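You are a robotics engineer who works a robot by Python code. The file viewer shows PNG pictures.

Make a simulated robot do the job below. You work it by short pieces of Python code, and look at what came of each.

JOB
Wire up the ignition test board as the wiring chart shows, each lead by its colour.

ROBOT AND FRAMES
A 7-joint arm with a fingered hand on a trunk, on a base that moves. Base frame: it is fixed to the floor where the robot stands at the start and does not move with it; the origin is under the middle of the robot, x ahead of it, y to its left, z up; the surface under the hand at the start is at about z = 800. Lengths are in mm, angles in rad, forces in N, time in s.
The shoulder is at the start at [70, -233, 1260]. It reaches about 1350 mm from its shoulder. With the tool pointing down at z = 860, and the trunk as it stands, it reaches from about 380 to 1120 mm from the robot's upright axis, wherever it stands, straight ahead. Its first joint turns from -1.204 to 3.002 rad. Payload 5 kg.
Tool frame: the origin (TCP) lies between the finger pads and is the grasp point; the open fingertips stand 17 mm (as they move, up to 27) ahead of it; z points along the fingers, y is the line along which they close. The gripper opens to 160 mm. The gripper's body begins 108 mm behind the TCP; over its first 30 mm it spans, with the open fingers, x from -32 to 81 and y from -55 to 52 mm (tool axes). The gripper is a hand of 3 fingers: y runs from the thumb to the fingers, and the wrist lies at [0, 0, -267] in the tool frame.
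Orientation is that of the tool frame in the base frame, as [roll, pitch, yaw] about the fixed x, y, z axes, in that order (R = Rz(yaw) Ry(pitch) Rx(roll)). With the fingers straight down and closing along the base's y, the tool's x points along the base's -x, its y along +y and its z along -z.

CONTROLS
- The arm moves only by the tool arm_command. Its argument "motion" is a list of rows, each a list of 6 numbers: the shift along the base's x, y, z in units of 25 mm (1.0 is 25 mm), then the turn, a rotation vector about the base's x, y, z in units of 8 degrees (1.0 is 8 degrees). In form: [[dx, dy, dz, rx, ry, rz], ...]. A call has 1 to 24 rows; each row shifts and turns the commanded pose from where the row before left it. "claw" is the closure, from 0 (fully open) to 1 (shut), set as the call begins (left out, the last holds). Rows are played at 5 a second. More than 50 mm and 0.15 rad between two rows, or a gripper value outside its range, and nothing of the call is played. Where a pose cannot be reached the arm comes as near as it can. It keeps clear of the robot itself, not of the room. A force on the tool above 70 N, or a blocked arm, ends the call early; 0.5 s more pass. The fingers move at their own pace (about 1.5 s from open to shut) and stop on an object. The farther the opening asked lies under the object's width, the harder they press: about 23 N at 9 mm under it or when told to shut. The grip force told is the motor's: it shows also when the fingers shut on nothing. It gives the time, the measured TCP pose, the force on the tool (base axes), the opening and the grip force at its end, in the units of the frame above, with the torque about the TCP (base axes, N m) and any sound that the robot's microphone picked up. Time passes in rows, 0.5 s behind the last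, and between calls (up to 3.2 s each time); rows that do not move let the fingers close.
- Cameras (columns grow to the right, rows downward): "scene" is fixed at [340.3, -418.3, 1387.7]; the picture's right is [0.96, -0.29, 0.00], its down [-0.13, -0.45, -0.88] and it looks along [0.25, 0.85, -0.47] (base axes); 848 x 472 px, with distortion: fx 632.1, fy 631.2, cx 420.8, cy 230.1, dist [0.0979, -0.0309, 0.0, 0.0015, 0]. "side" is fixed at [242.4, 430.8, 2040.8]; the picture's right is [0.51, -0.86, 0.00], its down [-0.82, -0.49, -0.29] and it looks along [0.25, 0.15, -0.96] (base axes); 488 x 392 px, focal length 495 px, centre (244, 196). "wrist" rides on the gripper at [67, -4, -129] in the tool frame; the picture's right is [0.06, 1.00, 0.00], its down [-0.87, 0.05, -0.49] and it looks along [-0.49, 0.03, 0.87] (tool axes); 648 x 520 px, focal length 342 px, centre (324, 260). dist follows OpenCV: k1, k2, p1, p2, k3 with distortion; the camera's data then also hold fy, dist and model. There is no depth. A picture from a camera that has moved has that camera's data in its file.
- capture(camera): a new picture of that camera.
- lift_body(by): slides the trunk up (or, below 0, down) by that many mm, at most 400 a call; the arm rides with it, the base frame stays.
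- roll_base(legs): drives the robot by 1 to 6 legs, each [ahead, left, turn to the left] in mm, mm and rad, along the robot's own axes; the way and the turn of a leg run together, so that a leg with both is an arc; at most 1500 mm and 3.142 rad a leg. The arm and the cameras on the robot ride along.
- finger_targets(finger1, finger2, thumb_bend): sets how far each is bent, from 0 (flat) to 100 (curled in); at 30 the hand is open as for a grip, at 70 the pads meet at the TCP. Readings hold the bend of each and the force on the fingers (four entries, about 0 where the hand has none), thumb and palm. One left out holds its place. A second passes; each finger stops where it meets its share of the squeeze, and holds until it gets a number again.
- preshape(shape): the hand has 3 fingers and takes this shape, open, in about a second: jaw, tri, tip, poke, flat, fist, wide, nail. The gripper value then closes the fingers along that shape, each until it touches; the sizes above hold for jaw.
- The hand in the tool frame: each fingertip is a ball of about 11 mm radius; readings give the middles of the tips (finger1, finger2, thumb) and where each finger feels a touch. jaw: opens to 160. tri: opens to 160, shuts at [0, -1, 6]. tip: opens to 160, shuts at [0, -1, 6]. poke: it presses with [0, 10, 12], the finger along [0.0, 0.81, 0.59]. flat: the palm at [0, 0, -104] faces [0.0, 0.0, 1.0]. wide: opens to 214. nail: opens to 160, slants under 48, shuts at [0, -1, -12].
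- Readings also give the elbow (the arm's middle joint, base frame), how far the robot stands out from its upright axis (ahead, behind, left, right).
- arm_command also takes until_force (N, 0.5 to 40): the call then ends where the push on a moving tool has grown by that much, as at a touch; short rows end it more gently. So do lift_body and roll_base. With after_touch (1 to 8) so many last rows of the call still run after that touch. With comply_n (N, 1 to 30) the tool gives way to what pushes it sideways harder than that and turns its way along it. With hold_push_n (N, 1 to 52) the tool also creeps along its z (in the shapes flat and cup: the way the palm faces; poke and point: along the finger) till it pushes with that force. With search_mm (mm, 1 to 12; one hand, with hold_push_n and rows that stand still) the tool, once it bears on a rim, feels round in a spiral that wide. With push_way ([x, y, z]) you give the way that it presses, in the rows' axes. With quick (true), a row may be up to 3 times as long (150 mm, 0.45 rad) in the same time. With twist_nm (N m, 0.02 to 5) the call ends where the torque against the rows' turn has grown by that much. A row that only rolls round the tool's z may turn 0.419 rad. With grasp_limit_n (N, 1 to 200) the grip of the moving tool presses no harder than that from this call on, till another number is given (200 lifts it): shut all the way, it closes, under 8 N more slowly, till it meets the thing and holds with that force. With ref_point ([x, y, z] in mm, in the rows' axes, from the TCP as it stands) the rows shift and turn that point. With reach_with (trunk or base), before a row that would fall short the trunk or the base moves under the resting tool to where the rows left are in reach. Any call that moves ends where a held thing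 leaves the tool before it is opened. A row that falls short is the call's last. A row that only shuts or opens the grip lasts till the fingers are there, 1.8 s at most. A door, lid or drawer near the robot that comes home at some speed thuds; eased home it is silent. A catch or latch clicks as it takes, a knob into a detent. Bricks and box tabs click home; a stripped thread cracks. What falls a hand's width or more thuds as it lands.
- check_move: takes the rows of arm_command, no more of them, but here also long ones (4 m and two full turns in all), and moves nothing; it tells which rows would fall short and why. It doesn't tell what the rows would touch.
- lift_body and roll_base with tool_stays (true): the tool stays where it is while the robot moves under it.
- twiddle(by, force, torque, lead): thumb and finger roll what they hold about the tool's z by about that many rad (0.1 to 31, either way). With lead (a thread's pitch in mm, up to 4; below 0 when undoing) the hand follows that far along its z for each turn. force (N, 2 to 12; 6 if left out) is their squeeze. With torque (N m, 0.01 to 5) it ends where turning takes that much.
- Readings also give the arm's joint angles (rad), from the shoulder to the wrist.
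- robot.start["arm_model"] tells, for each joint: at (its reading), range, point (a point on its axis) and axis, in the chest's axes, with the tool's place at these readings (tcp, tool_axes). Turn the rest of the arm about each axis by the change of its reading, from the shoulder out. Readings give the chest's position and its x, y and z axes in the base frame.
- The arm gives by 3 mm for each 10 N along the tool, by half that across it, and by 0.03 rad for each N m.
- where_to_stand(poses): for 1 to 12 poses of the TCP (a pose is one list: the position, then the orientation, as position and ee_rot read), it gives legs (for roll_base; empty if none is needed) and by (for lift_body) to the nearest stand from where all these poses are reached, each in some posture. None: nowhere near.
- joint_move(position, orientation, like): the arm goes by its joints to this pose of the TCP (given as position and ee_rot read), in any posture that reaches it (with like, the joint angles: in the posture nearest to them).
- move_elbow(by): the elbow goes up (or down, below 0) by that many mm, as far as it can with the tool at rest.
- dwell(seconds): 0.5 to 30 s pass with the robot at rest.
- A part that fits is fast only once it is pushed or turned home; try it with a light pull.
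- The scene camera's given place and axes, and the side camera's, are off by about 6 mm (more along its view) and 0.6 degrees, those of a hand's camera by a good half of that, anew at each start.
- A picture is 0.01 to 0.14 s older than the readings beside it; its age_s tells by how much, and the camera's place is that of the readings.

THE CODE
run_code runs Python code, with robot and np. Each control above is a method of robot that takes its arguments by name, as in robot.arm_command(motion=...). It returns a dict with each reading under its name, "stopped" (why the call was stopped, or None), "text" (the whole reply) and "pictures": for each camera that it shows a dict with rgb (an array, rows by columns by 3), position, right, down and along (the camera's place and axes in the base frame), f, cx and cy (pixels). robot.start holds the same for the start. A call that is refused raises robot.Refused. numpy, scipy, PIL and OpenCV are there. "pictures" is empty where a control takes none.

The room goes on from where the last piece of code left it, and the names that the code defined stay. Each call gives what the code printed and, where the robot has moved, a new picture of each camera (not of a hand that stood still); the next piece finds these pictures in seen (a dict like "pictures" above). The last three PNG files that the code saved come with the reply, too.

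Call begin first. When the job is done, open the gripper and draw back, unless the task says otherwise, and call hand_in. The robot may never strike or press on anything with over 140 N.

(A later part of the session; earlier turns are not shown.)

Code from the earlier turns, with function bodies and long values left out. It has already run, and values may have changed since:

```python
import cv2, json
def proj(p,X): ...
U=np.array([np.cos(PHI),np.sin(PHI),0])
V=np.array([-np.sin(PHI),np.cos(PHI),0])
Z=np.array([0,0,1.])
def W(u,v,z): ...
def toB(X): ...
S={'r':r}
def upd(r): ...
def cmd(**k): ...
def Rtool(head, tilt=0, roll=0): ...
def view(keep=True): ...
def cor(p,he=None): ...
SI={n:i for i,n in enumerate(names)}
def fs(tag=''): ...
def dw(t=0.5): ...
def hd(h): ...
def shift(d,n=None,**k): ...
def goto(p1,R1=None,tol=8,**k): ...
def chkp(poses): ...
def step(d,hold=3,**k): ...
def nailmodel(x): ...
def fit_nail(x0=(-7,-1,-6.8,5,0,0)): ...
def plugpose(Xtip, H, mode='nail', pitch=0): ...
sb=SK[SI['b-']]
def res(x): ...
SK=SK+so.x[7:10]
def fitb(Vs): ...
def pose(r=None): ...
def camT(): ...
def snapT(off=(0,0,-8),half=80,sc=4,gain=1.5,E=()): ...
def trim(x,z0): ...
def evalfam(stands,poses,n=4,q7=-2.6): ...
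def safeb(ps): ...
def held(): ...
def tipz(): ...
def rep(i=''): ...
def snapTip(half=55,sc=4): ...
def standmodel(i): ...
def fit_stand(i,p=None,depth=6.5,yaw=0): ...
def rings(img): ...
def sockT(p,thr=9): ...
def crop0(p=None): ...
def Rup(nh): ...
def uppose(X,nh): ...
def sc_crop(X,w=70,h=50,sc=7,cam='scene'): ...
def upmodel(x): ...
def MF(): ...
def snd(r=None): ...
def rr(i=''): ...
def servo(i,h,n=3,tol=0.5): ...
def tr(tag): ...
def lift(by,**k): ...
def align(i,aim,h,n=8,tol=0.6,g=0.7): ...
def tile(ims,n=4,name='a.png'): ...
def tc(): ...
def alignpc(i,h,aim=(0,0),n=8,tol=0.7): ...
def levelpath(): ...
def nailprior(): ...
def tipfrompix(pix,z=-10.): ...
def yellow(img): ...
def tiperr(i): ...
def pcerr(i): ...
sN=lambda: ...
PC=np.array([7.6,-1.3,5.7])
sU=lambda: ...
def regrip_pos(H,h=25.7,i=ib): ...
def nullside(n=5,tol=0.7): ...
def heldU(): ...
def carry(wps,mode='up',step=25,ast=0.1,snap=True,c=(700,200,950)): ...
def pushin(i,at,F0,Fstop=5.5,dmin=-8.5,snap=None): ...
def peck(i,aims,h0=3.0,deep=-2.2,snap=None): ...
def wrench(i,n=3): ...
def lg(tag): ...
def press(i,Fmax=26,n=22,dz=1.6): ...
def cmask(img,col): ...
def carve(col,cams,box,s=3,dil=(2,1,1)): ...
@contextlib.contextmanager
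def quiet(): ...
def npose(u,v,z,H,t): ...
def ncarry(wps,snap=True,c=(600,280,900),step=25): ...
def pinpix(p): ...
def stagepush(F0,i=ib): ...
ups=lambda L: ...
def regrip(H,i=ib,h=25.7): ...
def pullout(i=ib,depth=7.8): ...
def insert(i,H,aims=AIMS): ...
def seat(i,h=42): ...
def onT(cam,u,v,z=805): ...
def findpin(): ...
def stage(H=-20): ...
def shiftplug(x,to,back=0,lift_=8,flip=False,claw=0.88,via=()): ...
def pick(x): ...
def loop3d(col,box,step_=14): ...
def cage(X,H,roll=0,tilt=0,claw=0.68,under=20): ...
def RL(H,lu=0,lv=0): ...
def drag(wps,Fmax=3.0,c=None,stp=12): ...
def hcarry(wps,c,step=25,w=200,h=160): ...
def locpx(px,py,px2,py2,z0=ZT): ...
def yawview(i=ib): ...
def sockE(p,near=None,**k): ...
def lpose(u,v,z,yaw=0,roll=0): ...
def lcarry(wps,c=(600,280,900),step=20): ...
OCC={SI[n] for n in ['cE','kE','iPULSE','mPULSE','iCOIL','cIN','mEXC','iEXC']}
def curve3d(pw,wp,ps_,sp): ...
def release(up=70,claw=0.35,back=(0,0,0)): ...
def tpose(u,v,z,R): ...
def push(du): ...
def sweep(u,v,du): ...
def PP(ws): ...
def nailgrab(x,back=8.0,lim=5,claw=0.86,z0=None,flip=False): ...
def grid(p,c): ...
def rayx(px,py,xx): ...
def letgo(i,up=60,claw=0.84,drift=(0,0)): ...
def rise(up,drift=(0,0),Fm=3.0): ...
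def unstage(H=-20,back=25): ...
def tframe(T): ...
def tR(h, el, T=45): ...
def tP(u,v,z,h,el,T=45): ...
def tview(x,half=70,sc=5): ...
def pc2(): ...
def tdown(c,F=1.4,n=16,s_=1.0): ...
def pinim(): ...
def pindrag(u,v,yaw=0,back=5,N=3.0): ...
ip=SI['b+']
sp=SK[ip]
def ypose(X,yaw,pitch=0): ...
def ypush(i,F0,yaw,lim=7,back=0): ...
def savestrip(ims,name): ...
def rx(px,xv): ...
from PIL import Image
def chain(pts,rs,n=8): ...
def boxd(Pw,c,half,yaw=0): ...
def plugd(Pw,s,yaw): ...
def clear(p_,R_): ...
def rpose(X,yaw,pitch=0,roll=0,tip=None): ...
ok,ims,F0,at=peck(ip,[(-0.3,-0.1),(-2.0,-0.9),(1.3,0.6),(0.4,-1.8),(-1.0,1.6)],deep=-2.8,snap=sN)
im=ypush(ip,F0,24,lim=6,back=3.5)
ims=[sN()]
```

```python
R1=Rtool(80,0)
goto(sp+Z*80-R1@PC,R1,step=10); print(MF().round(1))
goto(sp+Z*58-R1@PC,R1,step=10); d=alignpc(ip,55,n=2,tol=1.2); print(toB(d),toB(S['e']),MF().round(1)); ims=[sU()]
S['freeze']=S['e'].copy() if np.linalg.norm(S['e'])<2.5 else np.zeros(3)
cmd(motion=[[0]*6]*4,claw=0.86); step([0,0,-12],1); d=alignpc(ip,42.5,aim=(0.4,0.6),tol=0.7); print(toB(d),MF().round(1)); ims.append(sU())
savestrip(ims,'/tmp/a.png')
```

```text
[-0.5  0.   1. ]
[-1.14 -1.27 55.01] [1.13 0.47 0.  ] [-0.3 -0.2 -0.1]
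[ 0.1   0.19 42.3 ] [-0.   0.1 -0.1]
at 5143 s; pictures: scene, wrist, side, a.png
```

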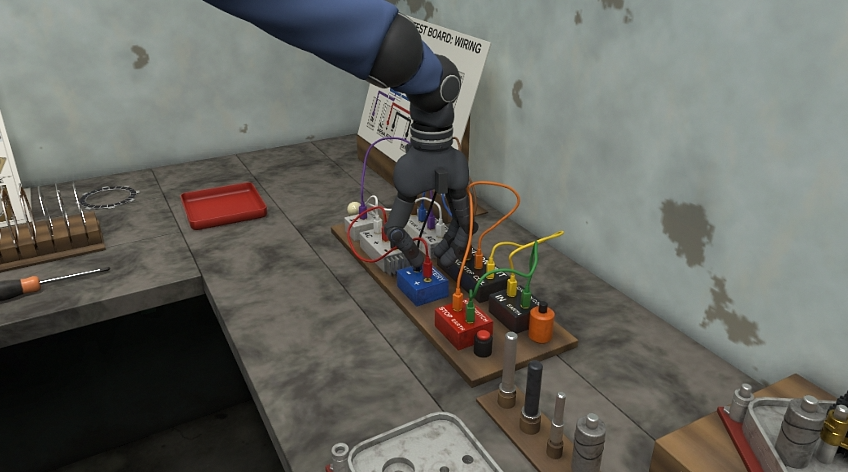

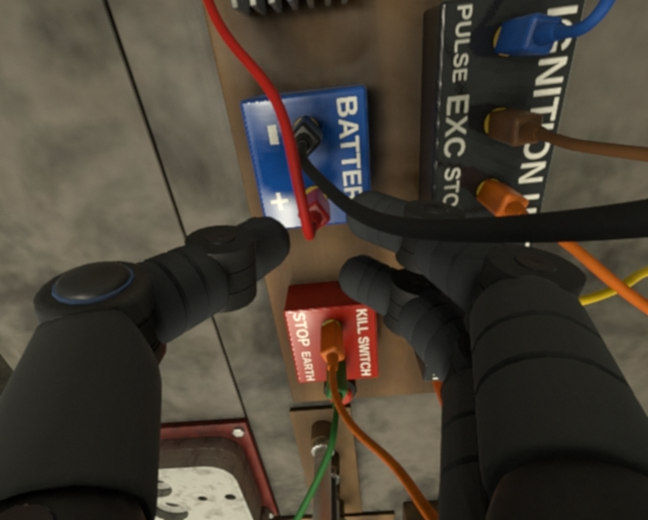

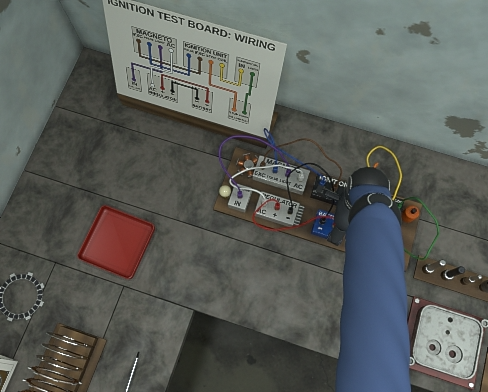

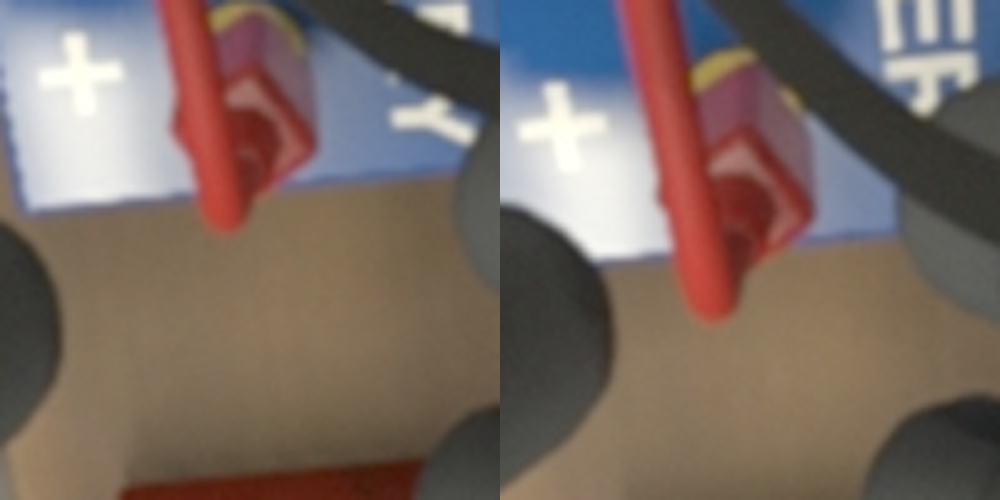

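```python
cmd(motion=[[0]*6]*8,claw=1.0,grasp_limit_n=10); fs('shut'); ims=[sU()]; print(S['r'].get('touch'),MF())
assert S['r']['finger forces'][0]>2 and S['r']['finger forces'][4]>2
got=press(ip); ims.append(sU()); print(got)
savestrip(ims,'/tmp/a.png')
```

```text
shut [70.0, 72.0, 70.0] [[15.4, 9.8, 6.6], [-14.9, 5.0, 5.3], [0.3, -8.7, 4.5]] [2.3, 0.1, 0.0, 0.0, 3.6, 0.1] 0.0 5.3
[[8.8, 2.7, 8.0], None, [1.9, -0.5, 7.2]] [-0.74 -0.2   0.29]
0 [-1.1  0.7 41.8] [-0.4  0.2  2.9] [ 26. -31. -23.] 5.3 7.0  []
1 [-1.4  0.6 41.4] [-0.   0.4  5.2] [  4. -58. -11.] 6.2 7.7  []
2 [-1.6 -0.  41.3] [0.7 0.6 7. ] [  1. -39.  -6.] 7.0 8.3  []
3 [-2.8 -0.7 38.8] [1.  0.7 7.4] [-18. -34. -18.] 8.0 8.6  []
4 [-2.7 -0.7 38.6] [1.2 0.6 7.6] [-15. -23. -12.] 7.9 8.7  []
5 [-2.6 -0.  37.5] [ 1.4  0.3 10.1] [ 19. -20. -20.] 8.7 9.3  []
6 [-3.2  1.3 35. ] [0.7 0.5 7.8] [ 16. -33.  -7.] 8.5 9.5  []
7 [-3.3  0.  33.7] [1.3 1.4 8.9] [-43.  -9.  11.] 9.7 9.5  ['heard: snap']
True
at 5160 s; pictures: scene, wrist, side, a.png
```

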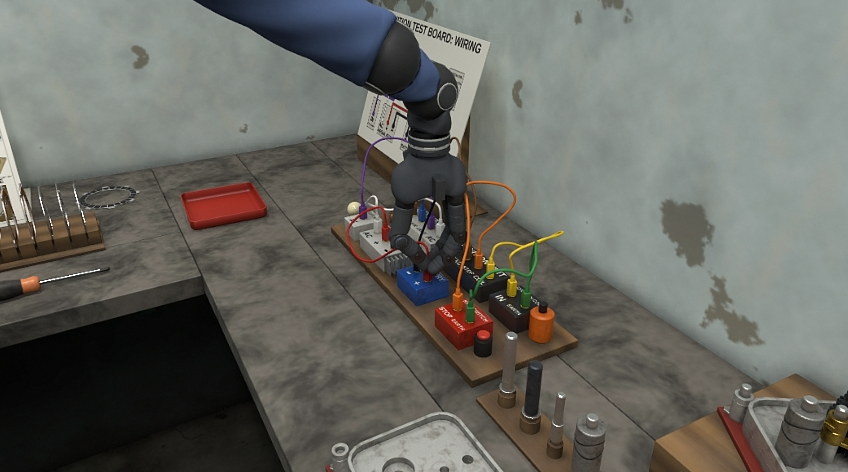

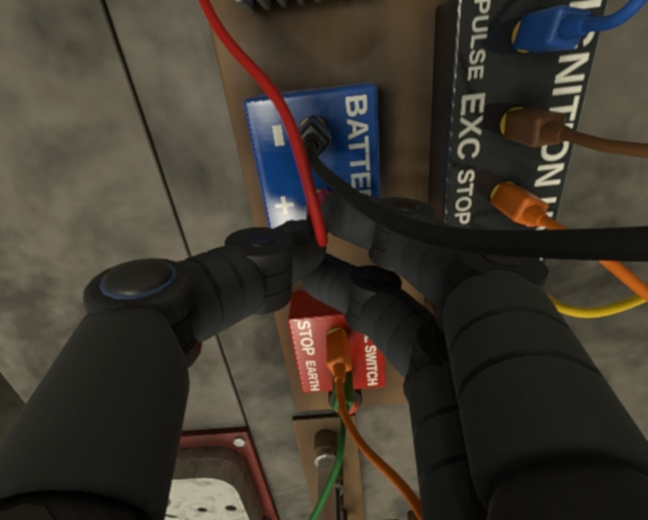

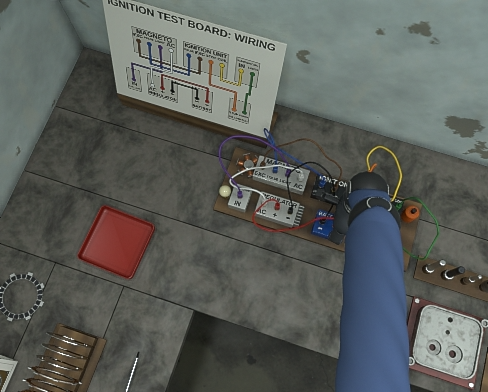

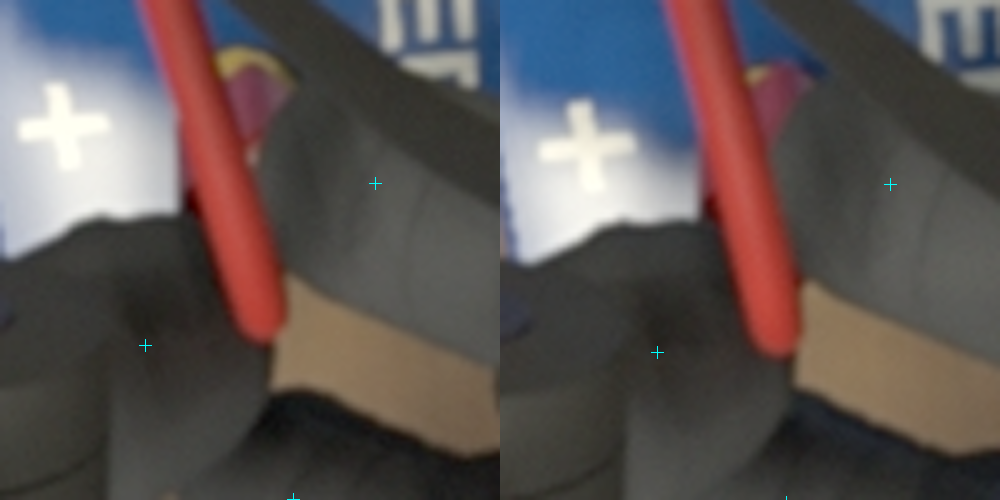

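```python
r=letgo(ip,54,drift=(-8,-8)); OCC.add(ip); S['freeze']=None
if r: r=rise(18,(-45,5))
if r: r=rise(18,(-60,15))
savestrip([sc_crop(sb+Z*70,120,120,3)],'/tmp/a.png')
```

```text
last [-3.3  0.1 33.3] [ 1.5  1.2 11.7] []
off [651. 226. 949.] [-0.2 -0.1  0.2]
off [605. 231. 968.] [-0.3 -0.1  0.2]
off [546. 244. 986.] [-0.4  0.   0. ]
at 5174 s; pictures: scene, wrist, side, a.png
```

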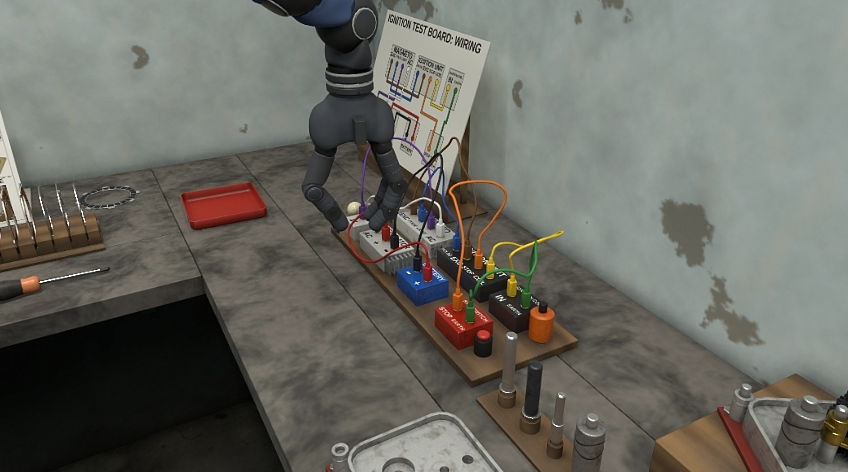

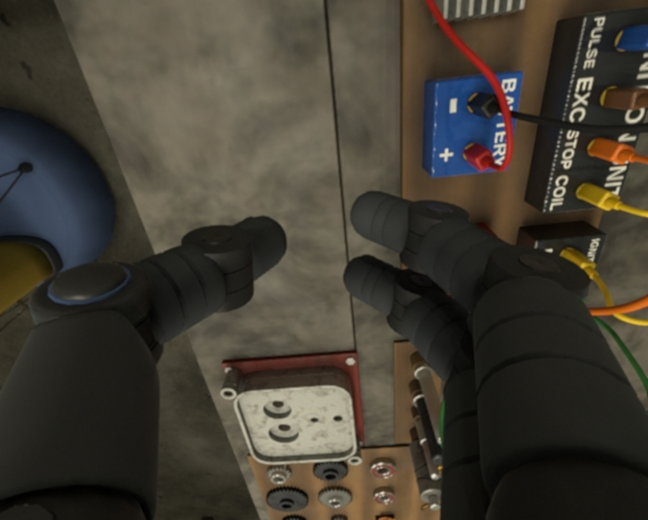

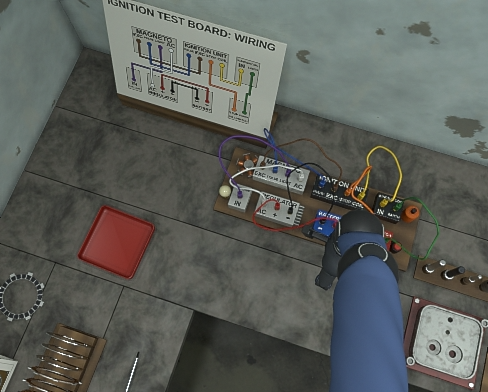

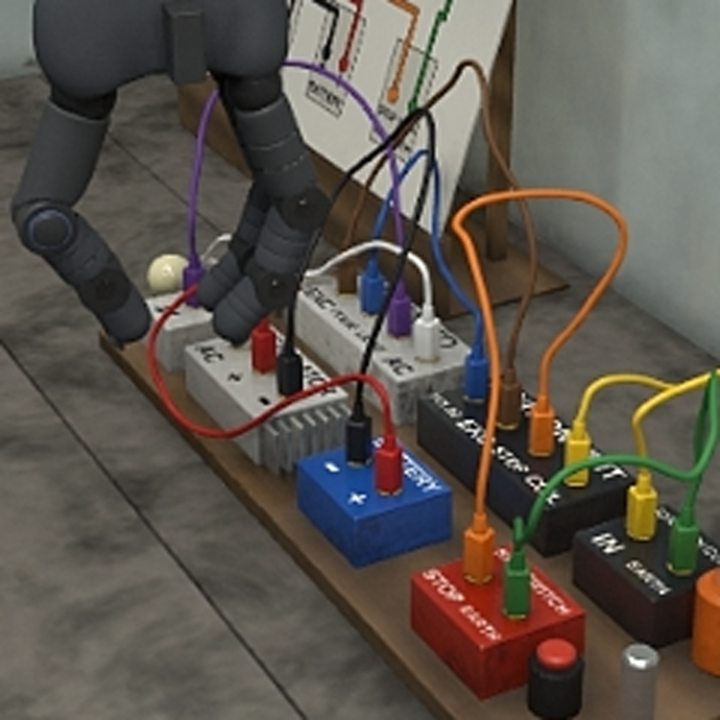

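```python
goto(W(500,270,990),Rtool(10,0),step=30)
cmd(motion=[[0]*6]*6,claw=0.4)
views={}
P=[(W(530,v,900),Rtool(0,72)) for v in (150,260,370,470)]
print(chkp([(W(490,250,960),Rtool(0,50))]+P))
goto(W(490,250,960),Rtool(0,50),step=30)
for (p_,R_),v in zip(P,(150,260,370,470)):
    goto(p_,R_,step=25); dw(0.5); views[v]=view(False); print(MF().round(1))
savestrip([views[150]['rgb'],views[260]['rgb']],'/tmp/a.png'); savestrip([views[370]['rgb'],views[470]['rgb']],'/tmp/b.png')
```

```text
True
pose error (np.float64(4.256453418039224), np.float64(0.431311950685719))
[0.1 0.2 0. ]
[-0.  -0.3 -0.1]
[-0.3 -0.1 -0.1]
[0.2 0.1 0. ]
at 5188 s; pictures: scene, wrist, side, a.png, b.png
```

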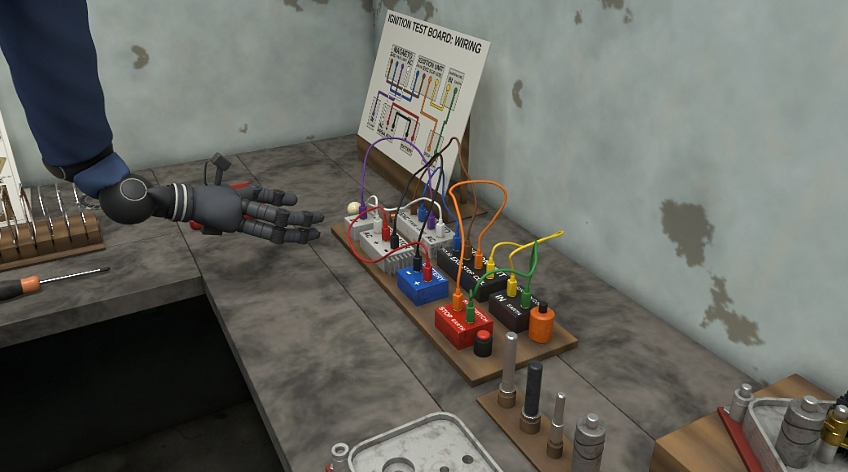

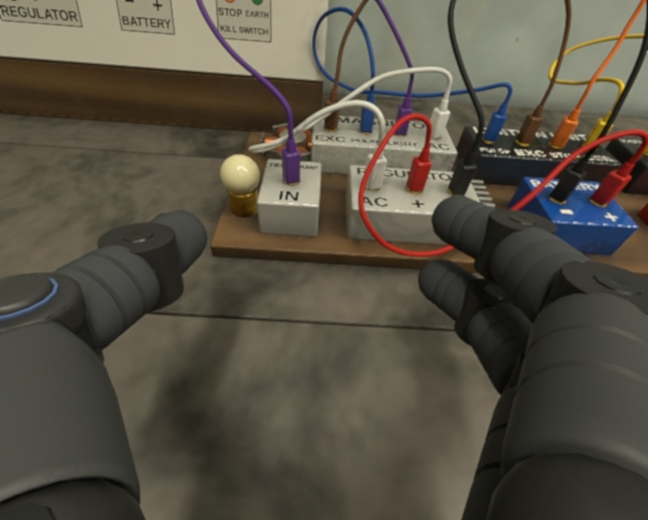

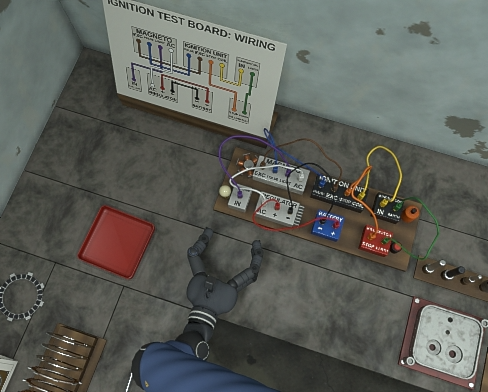

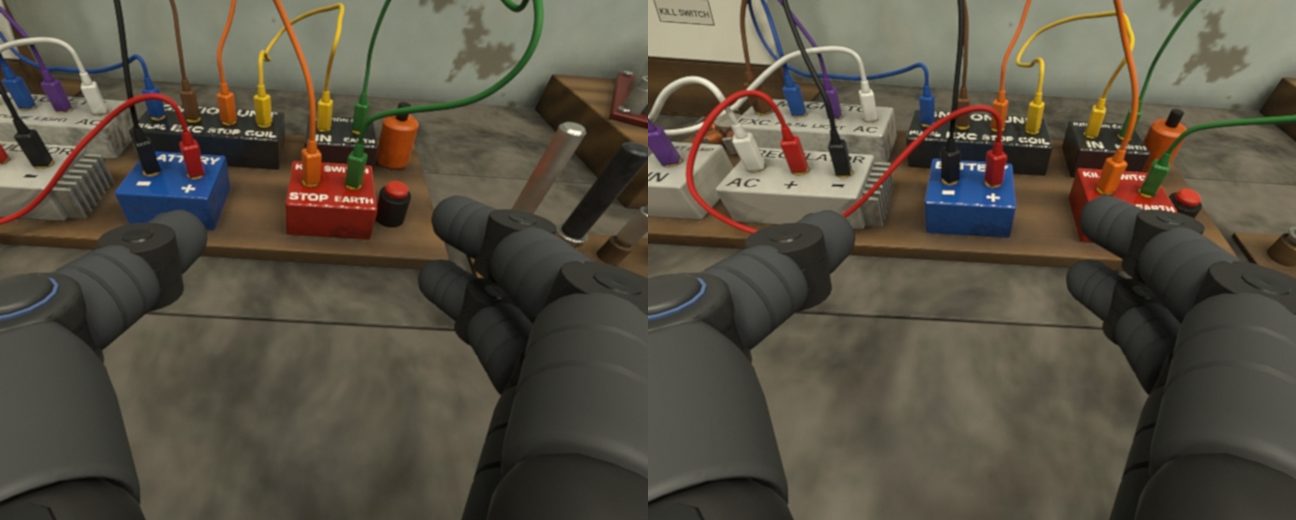

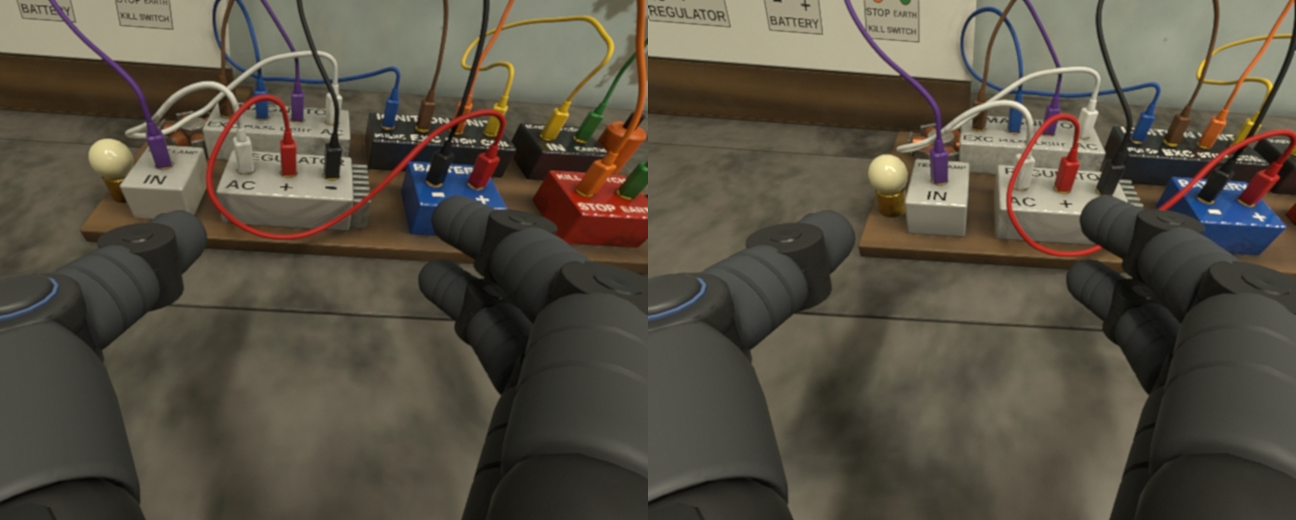

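```python
pick_={'mEXC':470,'mPULSE':470,'mLIGHT':370,'mAC':260,'iPULSE':370,'iEXC':370,'iSTOP':150,'iCOIL':260,'cIN':150,'cE':370,'lamp':470,'rAC':370,'r+':370,'r-':370,'b-':260,'b+':260,'kSTOP':150,'kE':150}
print(SI)
tiles=[]
for n_,v in pick_.items():
    p=views[v]; q=cor(p); c=proj(q,SK[SI[n_]]+Z*14)[0]; dist=(SK[SI[n_]]-q['position'])@q['along']; s=q['f']/dist
    hw,hh=20*s,28*s; k=300/(2*hw)
    M_=np.array([[k,0,-(c[0]-hw)*k],[0,k,-(c[1]-hh)*k]]); t=cv2.warpAffine(p['rgb'],M_,(300,420),flags=cv2.INTER_CUBIC)
    t=np.uint8(255*(t/255)**0.7)
    for h_ in (0,25):
        x_=proj(q,SK[SI[n_]]+Z*h_)[0]; y_=int(k*x_[1]+M_[1,2]); cv2.line(t,(0,y_),(25,y_),(0,255,255),1)
    cv2.putText(t,n_,(5,20),0,0.7,(255,255,255),2); tiles.append(t)
Image.fromarray(np.vstack([np.hstack(tiles[i:i+6]) for i in (0,6,12)])).save('/tmp/a.png')
goto(W(540,470,1010),Rtool(0,95),step=30); dw(0.5)
a=view(False)['rgb']; Image.fromarray(cv2.resize(a[:300],None,fx=2.5,fy=2.5,interpolation=cv2.INTER_CUBIC)).save('/tmp/b.png')
```

```text
{'mEXC': 0, 'mPULSE': 1, 'mLIGHT': 2, 'mAC': 3, 'iPULSE': 4, 'iEXC': 5, 'iSTOP': 6, 'iCOIL': 7, 'cIN': 8, 'cE': 9, 'lamp': 10, 'rAC': 11, 'r+': 12, 'r-': 13, 'b-': 14, 'b+': 15, 'kSTOP': 16, 'kE': 17}
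at 5190 s; pictures: scene, wrist, side, a.png, b.png
```

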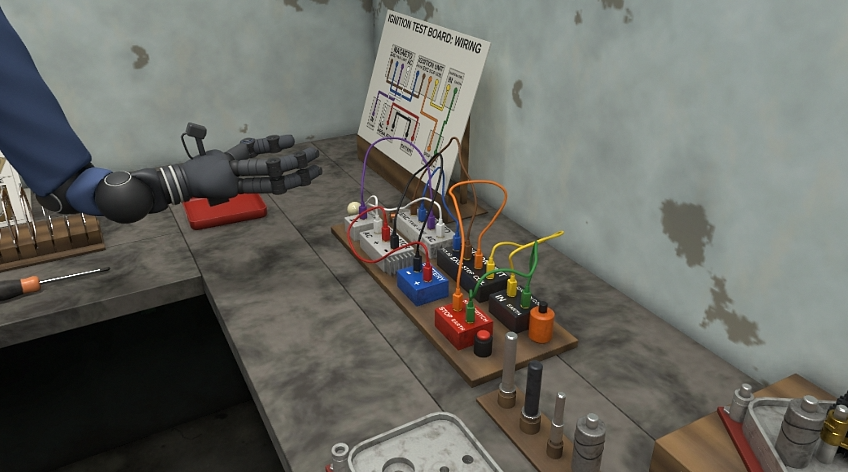

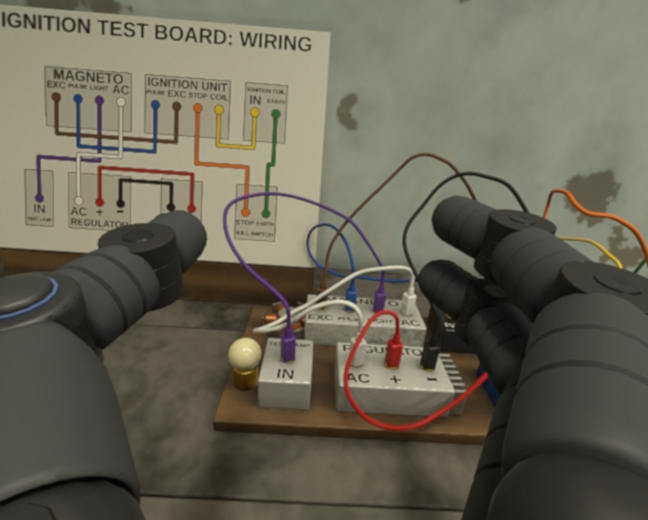

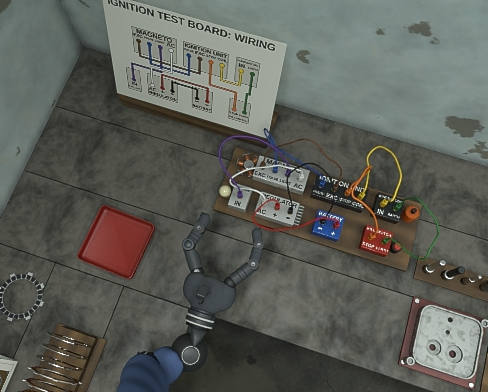

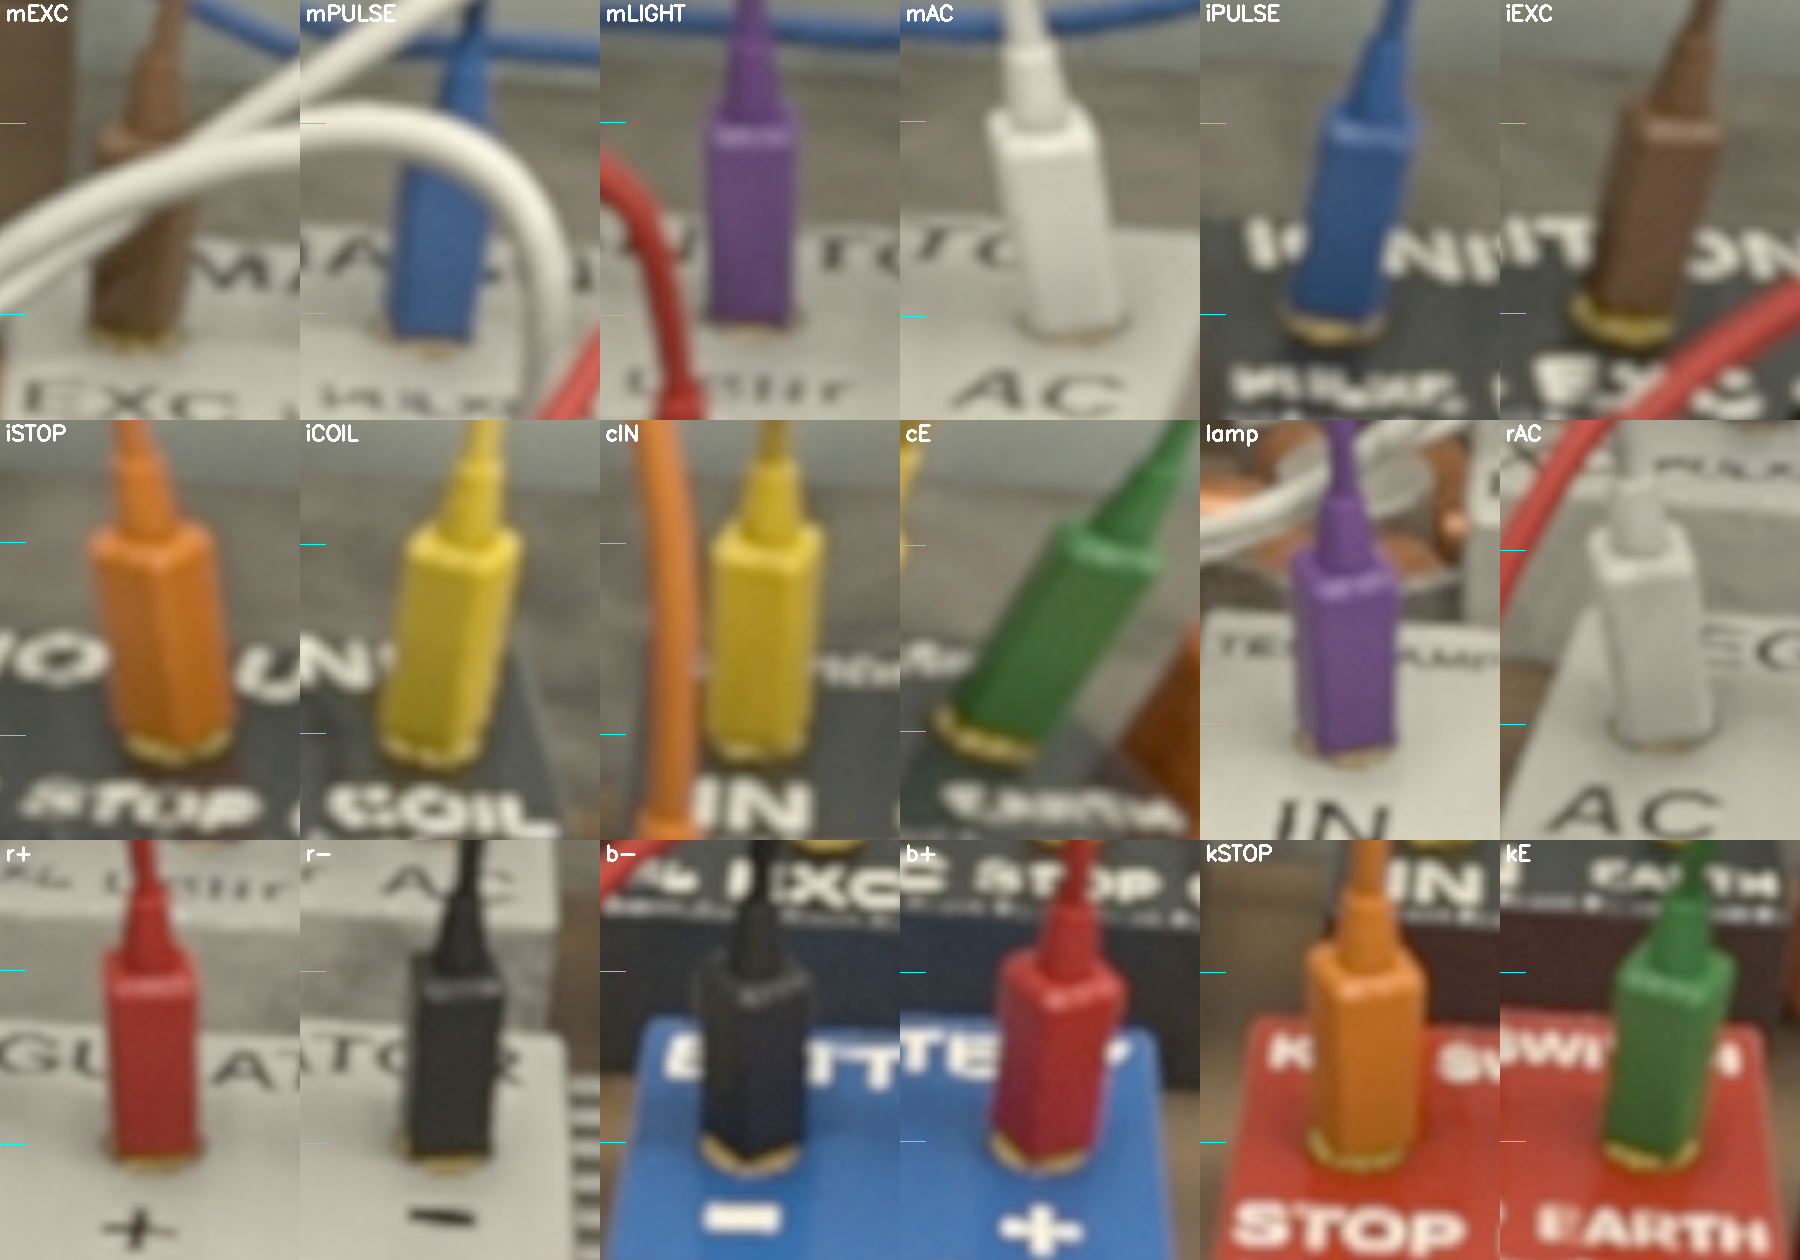

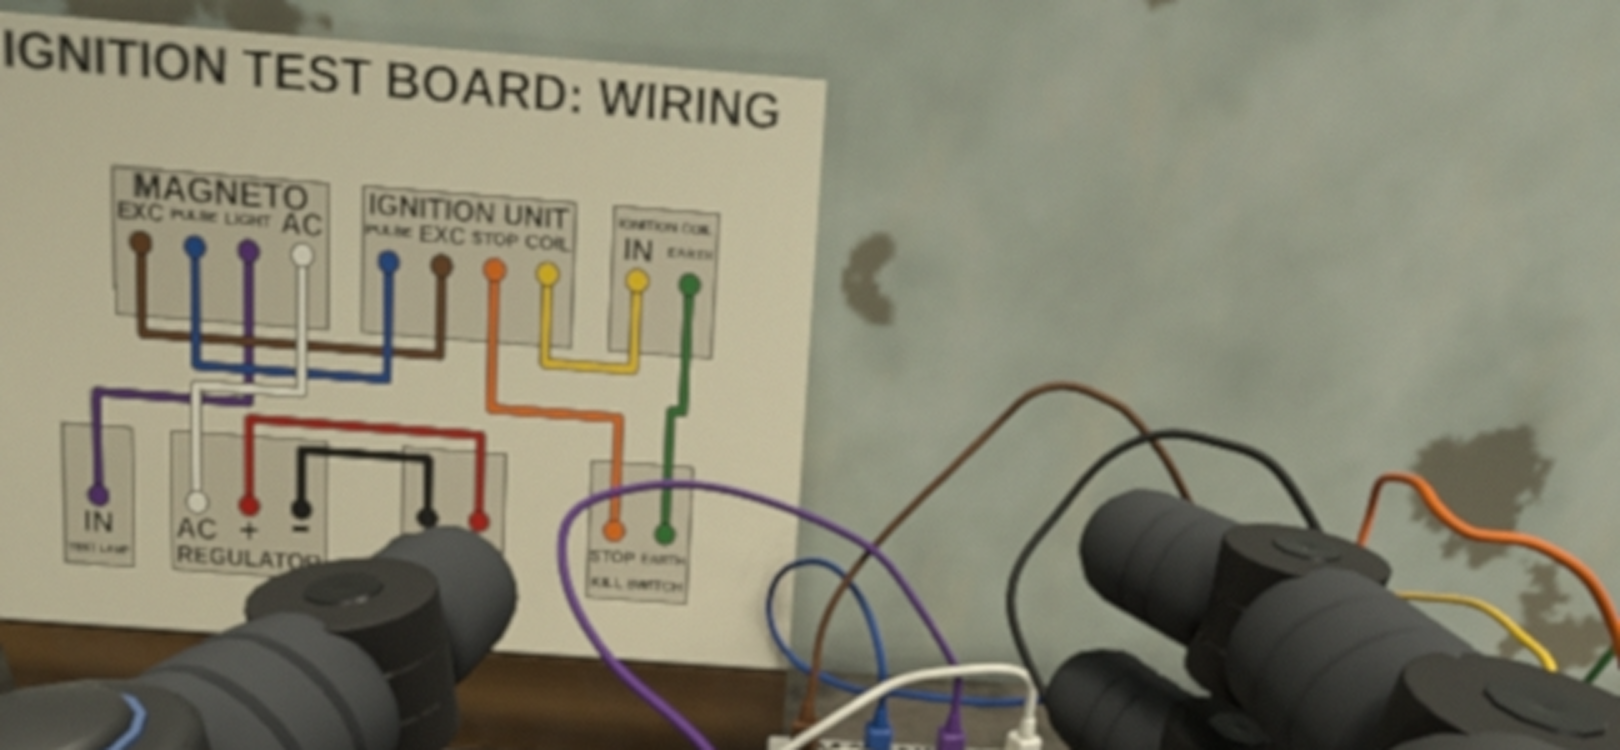

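```python
goto(W(460,400,1060),Rtool(0,50),step=30); goto(W(380,330,1120),Rtool(0,10),step=30)
cmd(motion=[[0]*6]*8,claw=0.0); dw(3); print(MF(),snd(),S['r']['width'])
def cp(n): 
    r=robot.capture(camera=n); return r['pictures'][n]['rgb']
s0=robot.start['pictures']
Image.fromarray(np.vstack([s0['scene']['rgb'],cp('scene')])).save('/tmp/a.png')
Image.fromarray(cv2.resize(np.hstack([s0['side']['rgb'],cp('side')]),None,fx=1.7,fy=1.7,interpolation=cv2.INTER_CUBIC)).save('/tmp/b.png')
```

```text
[-0.03  0.04 -0.04] [] 160.1
at 5199 s; pictures: scene, wrist, side, a.png, b.png
```

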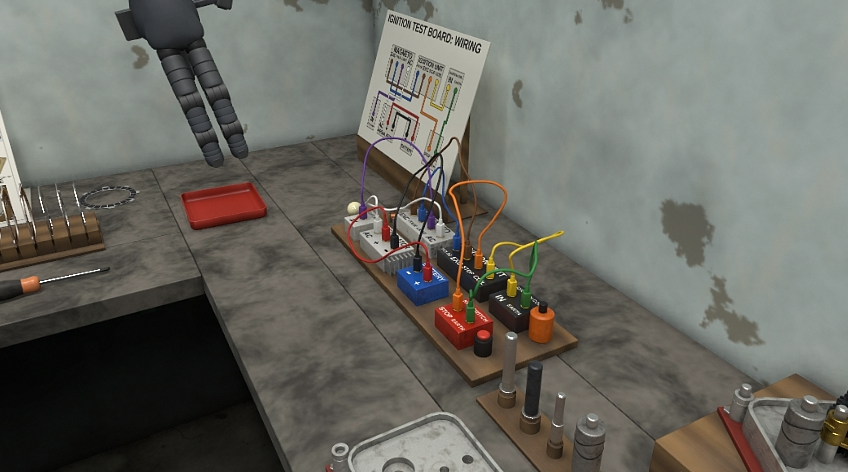

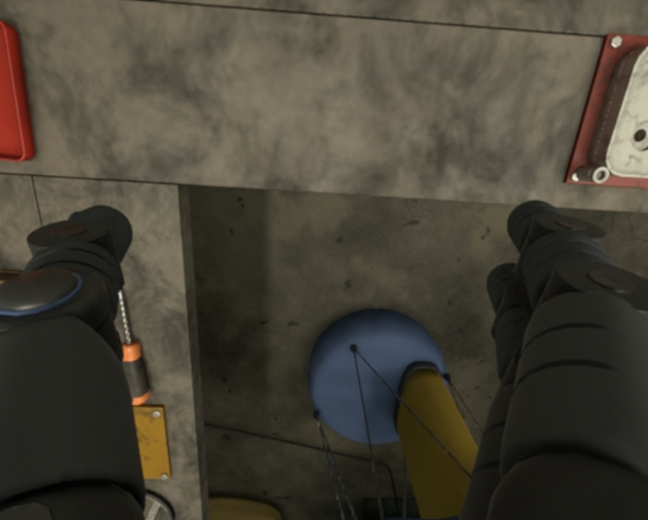

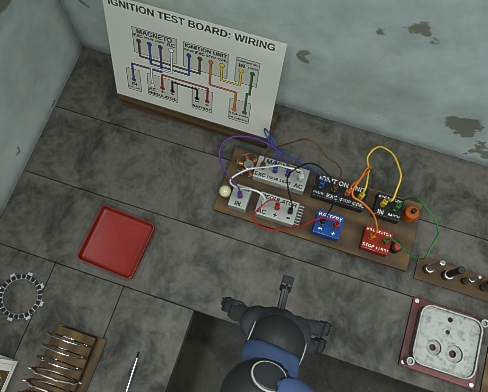

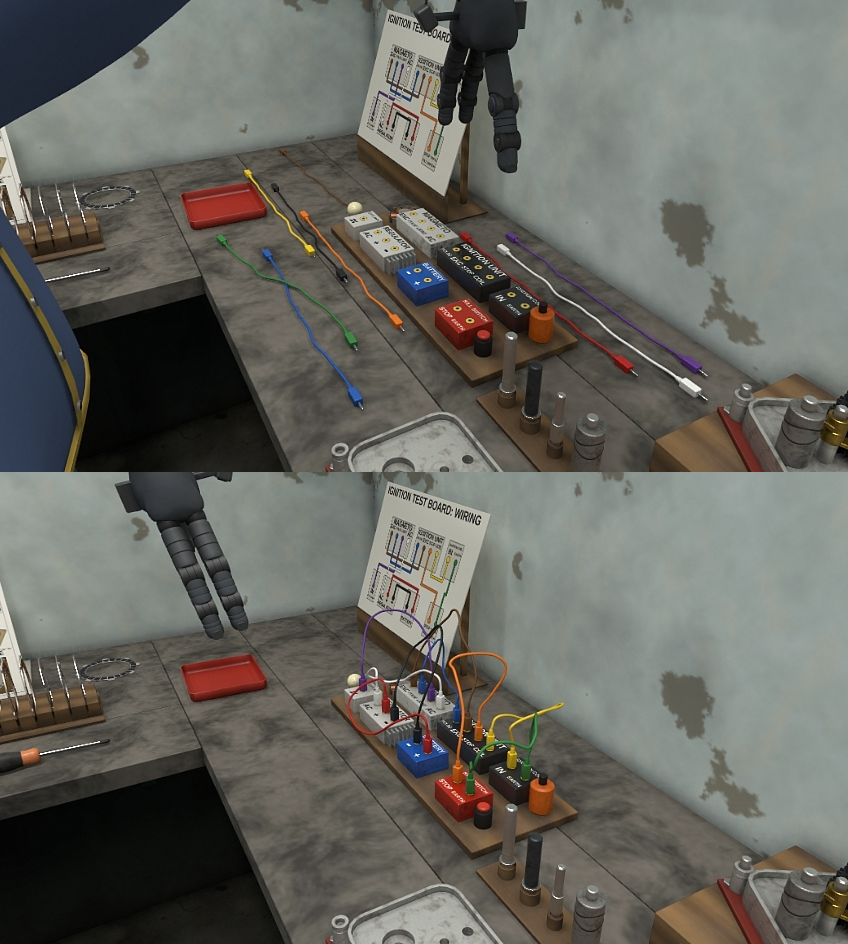

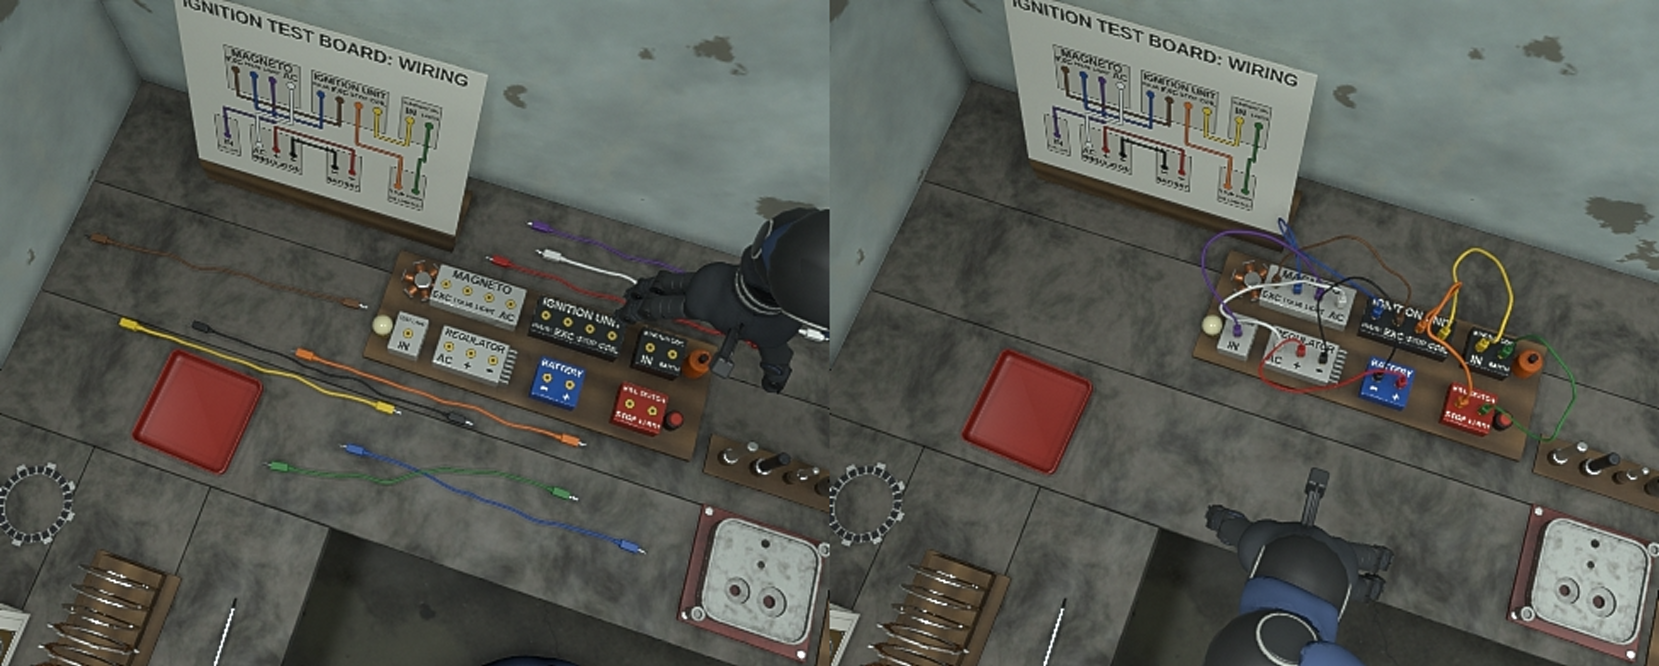

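Request:
hand_in()

```text
Handed in.
```

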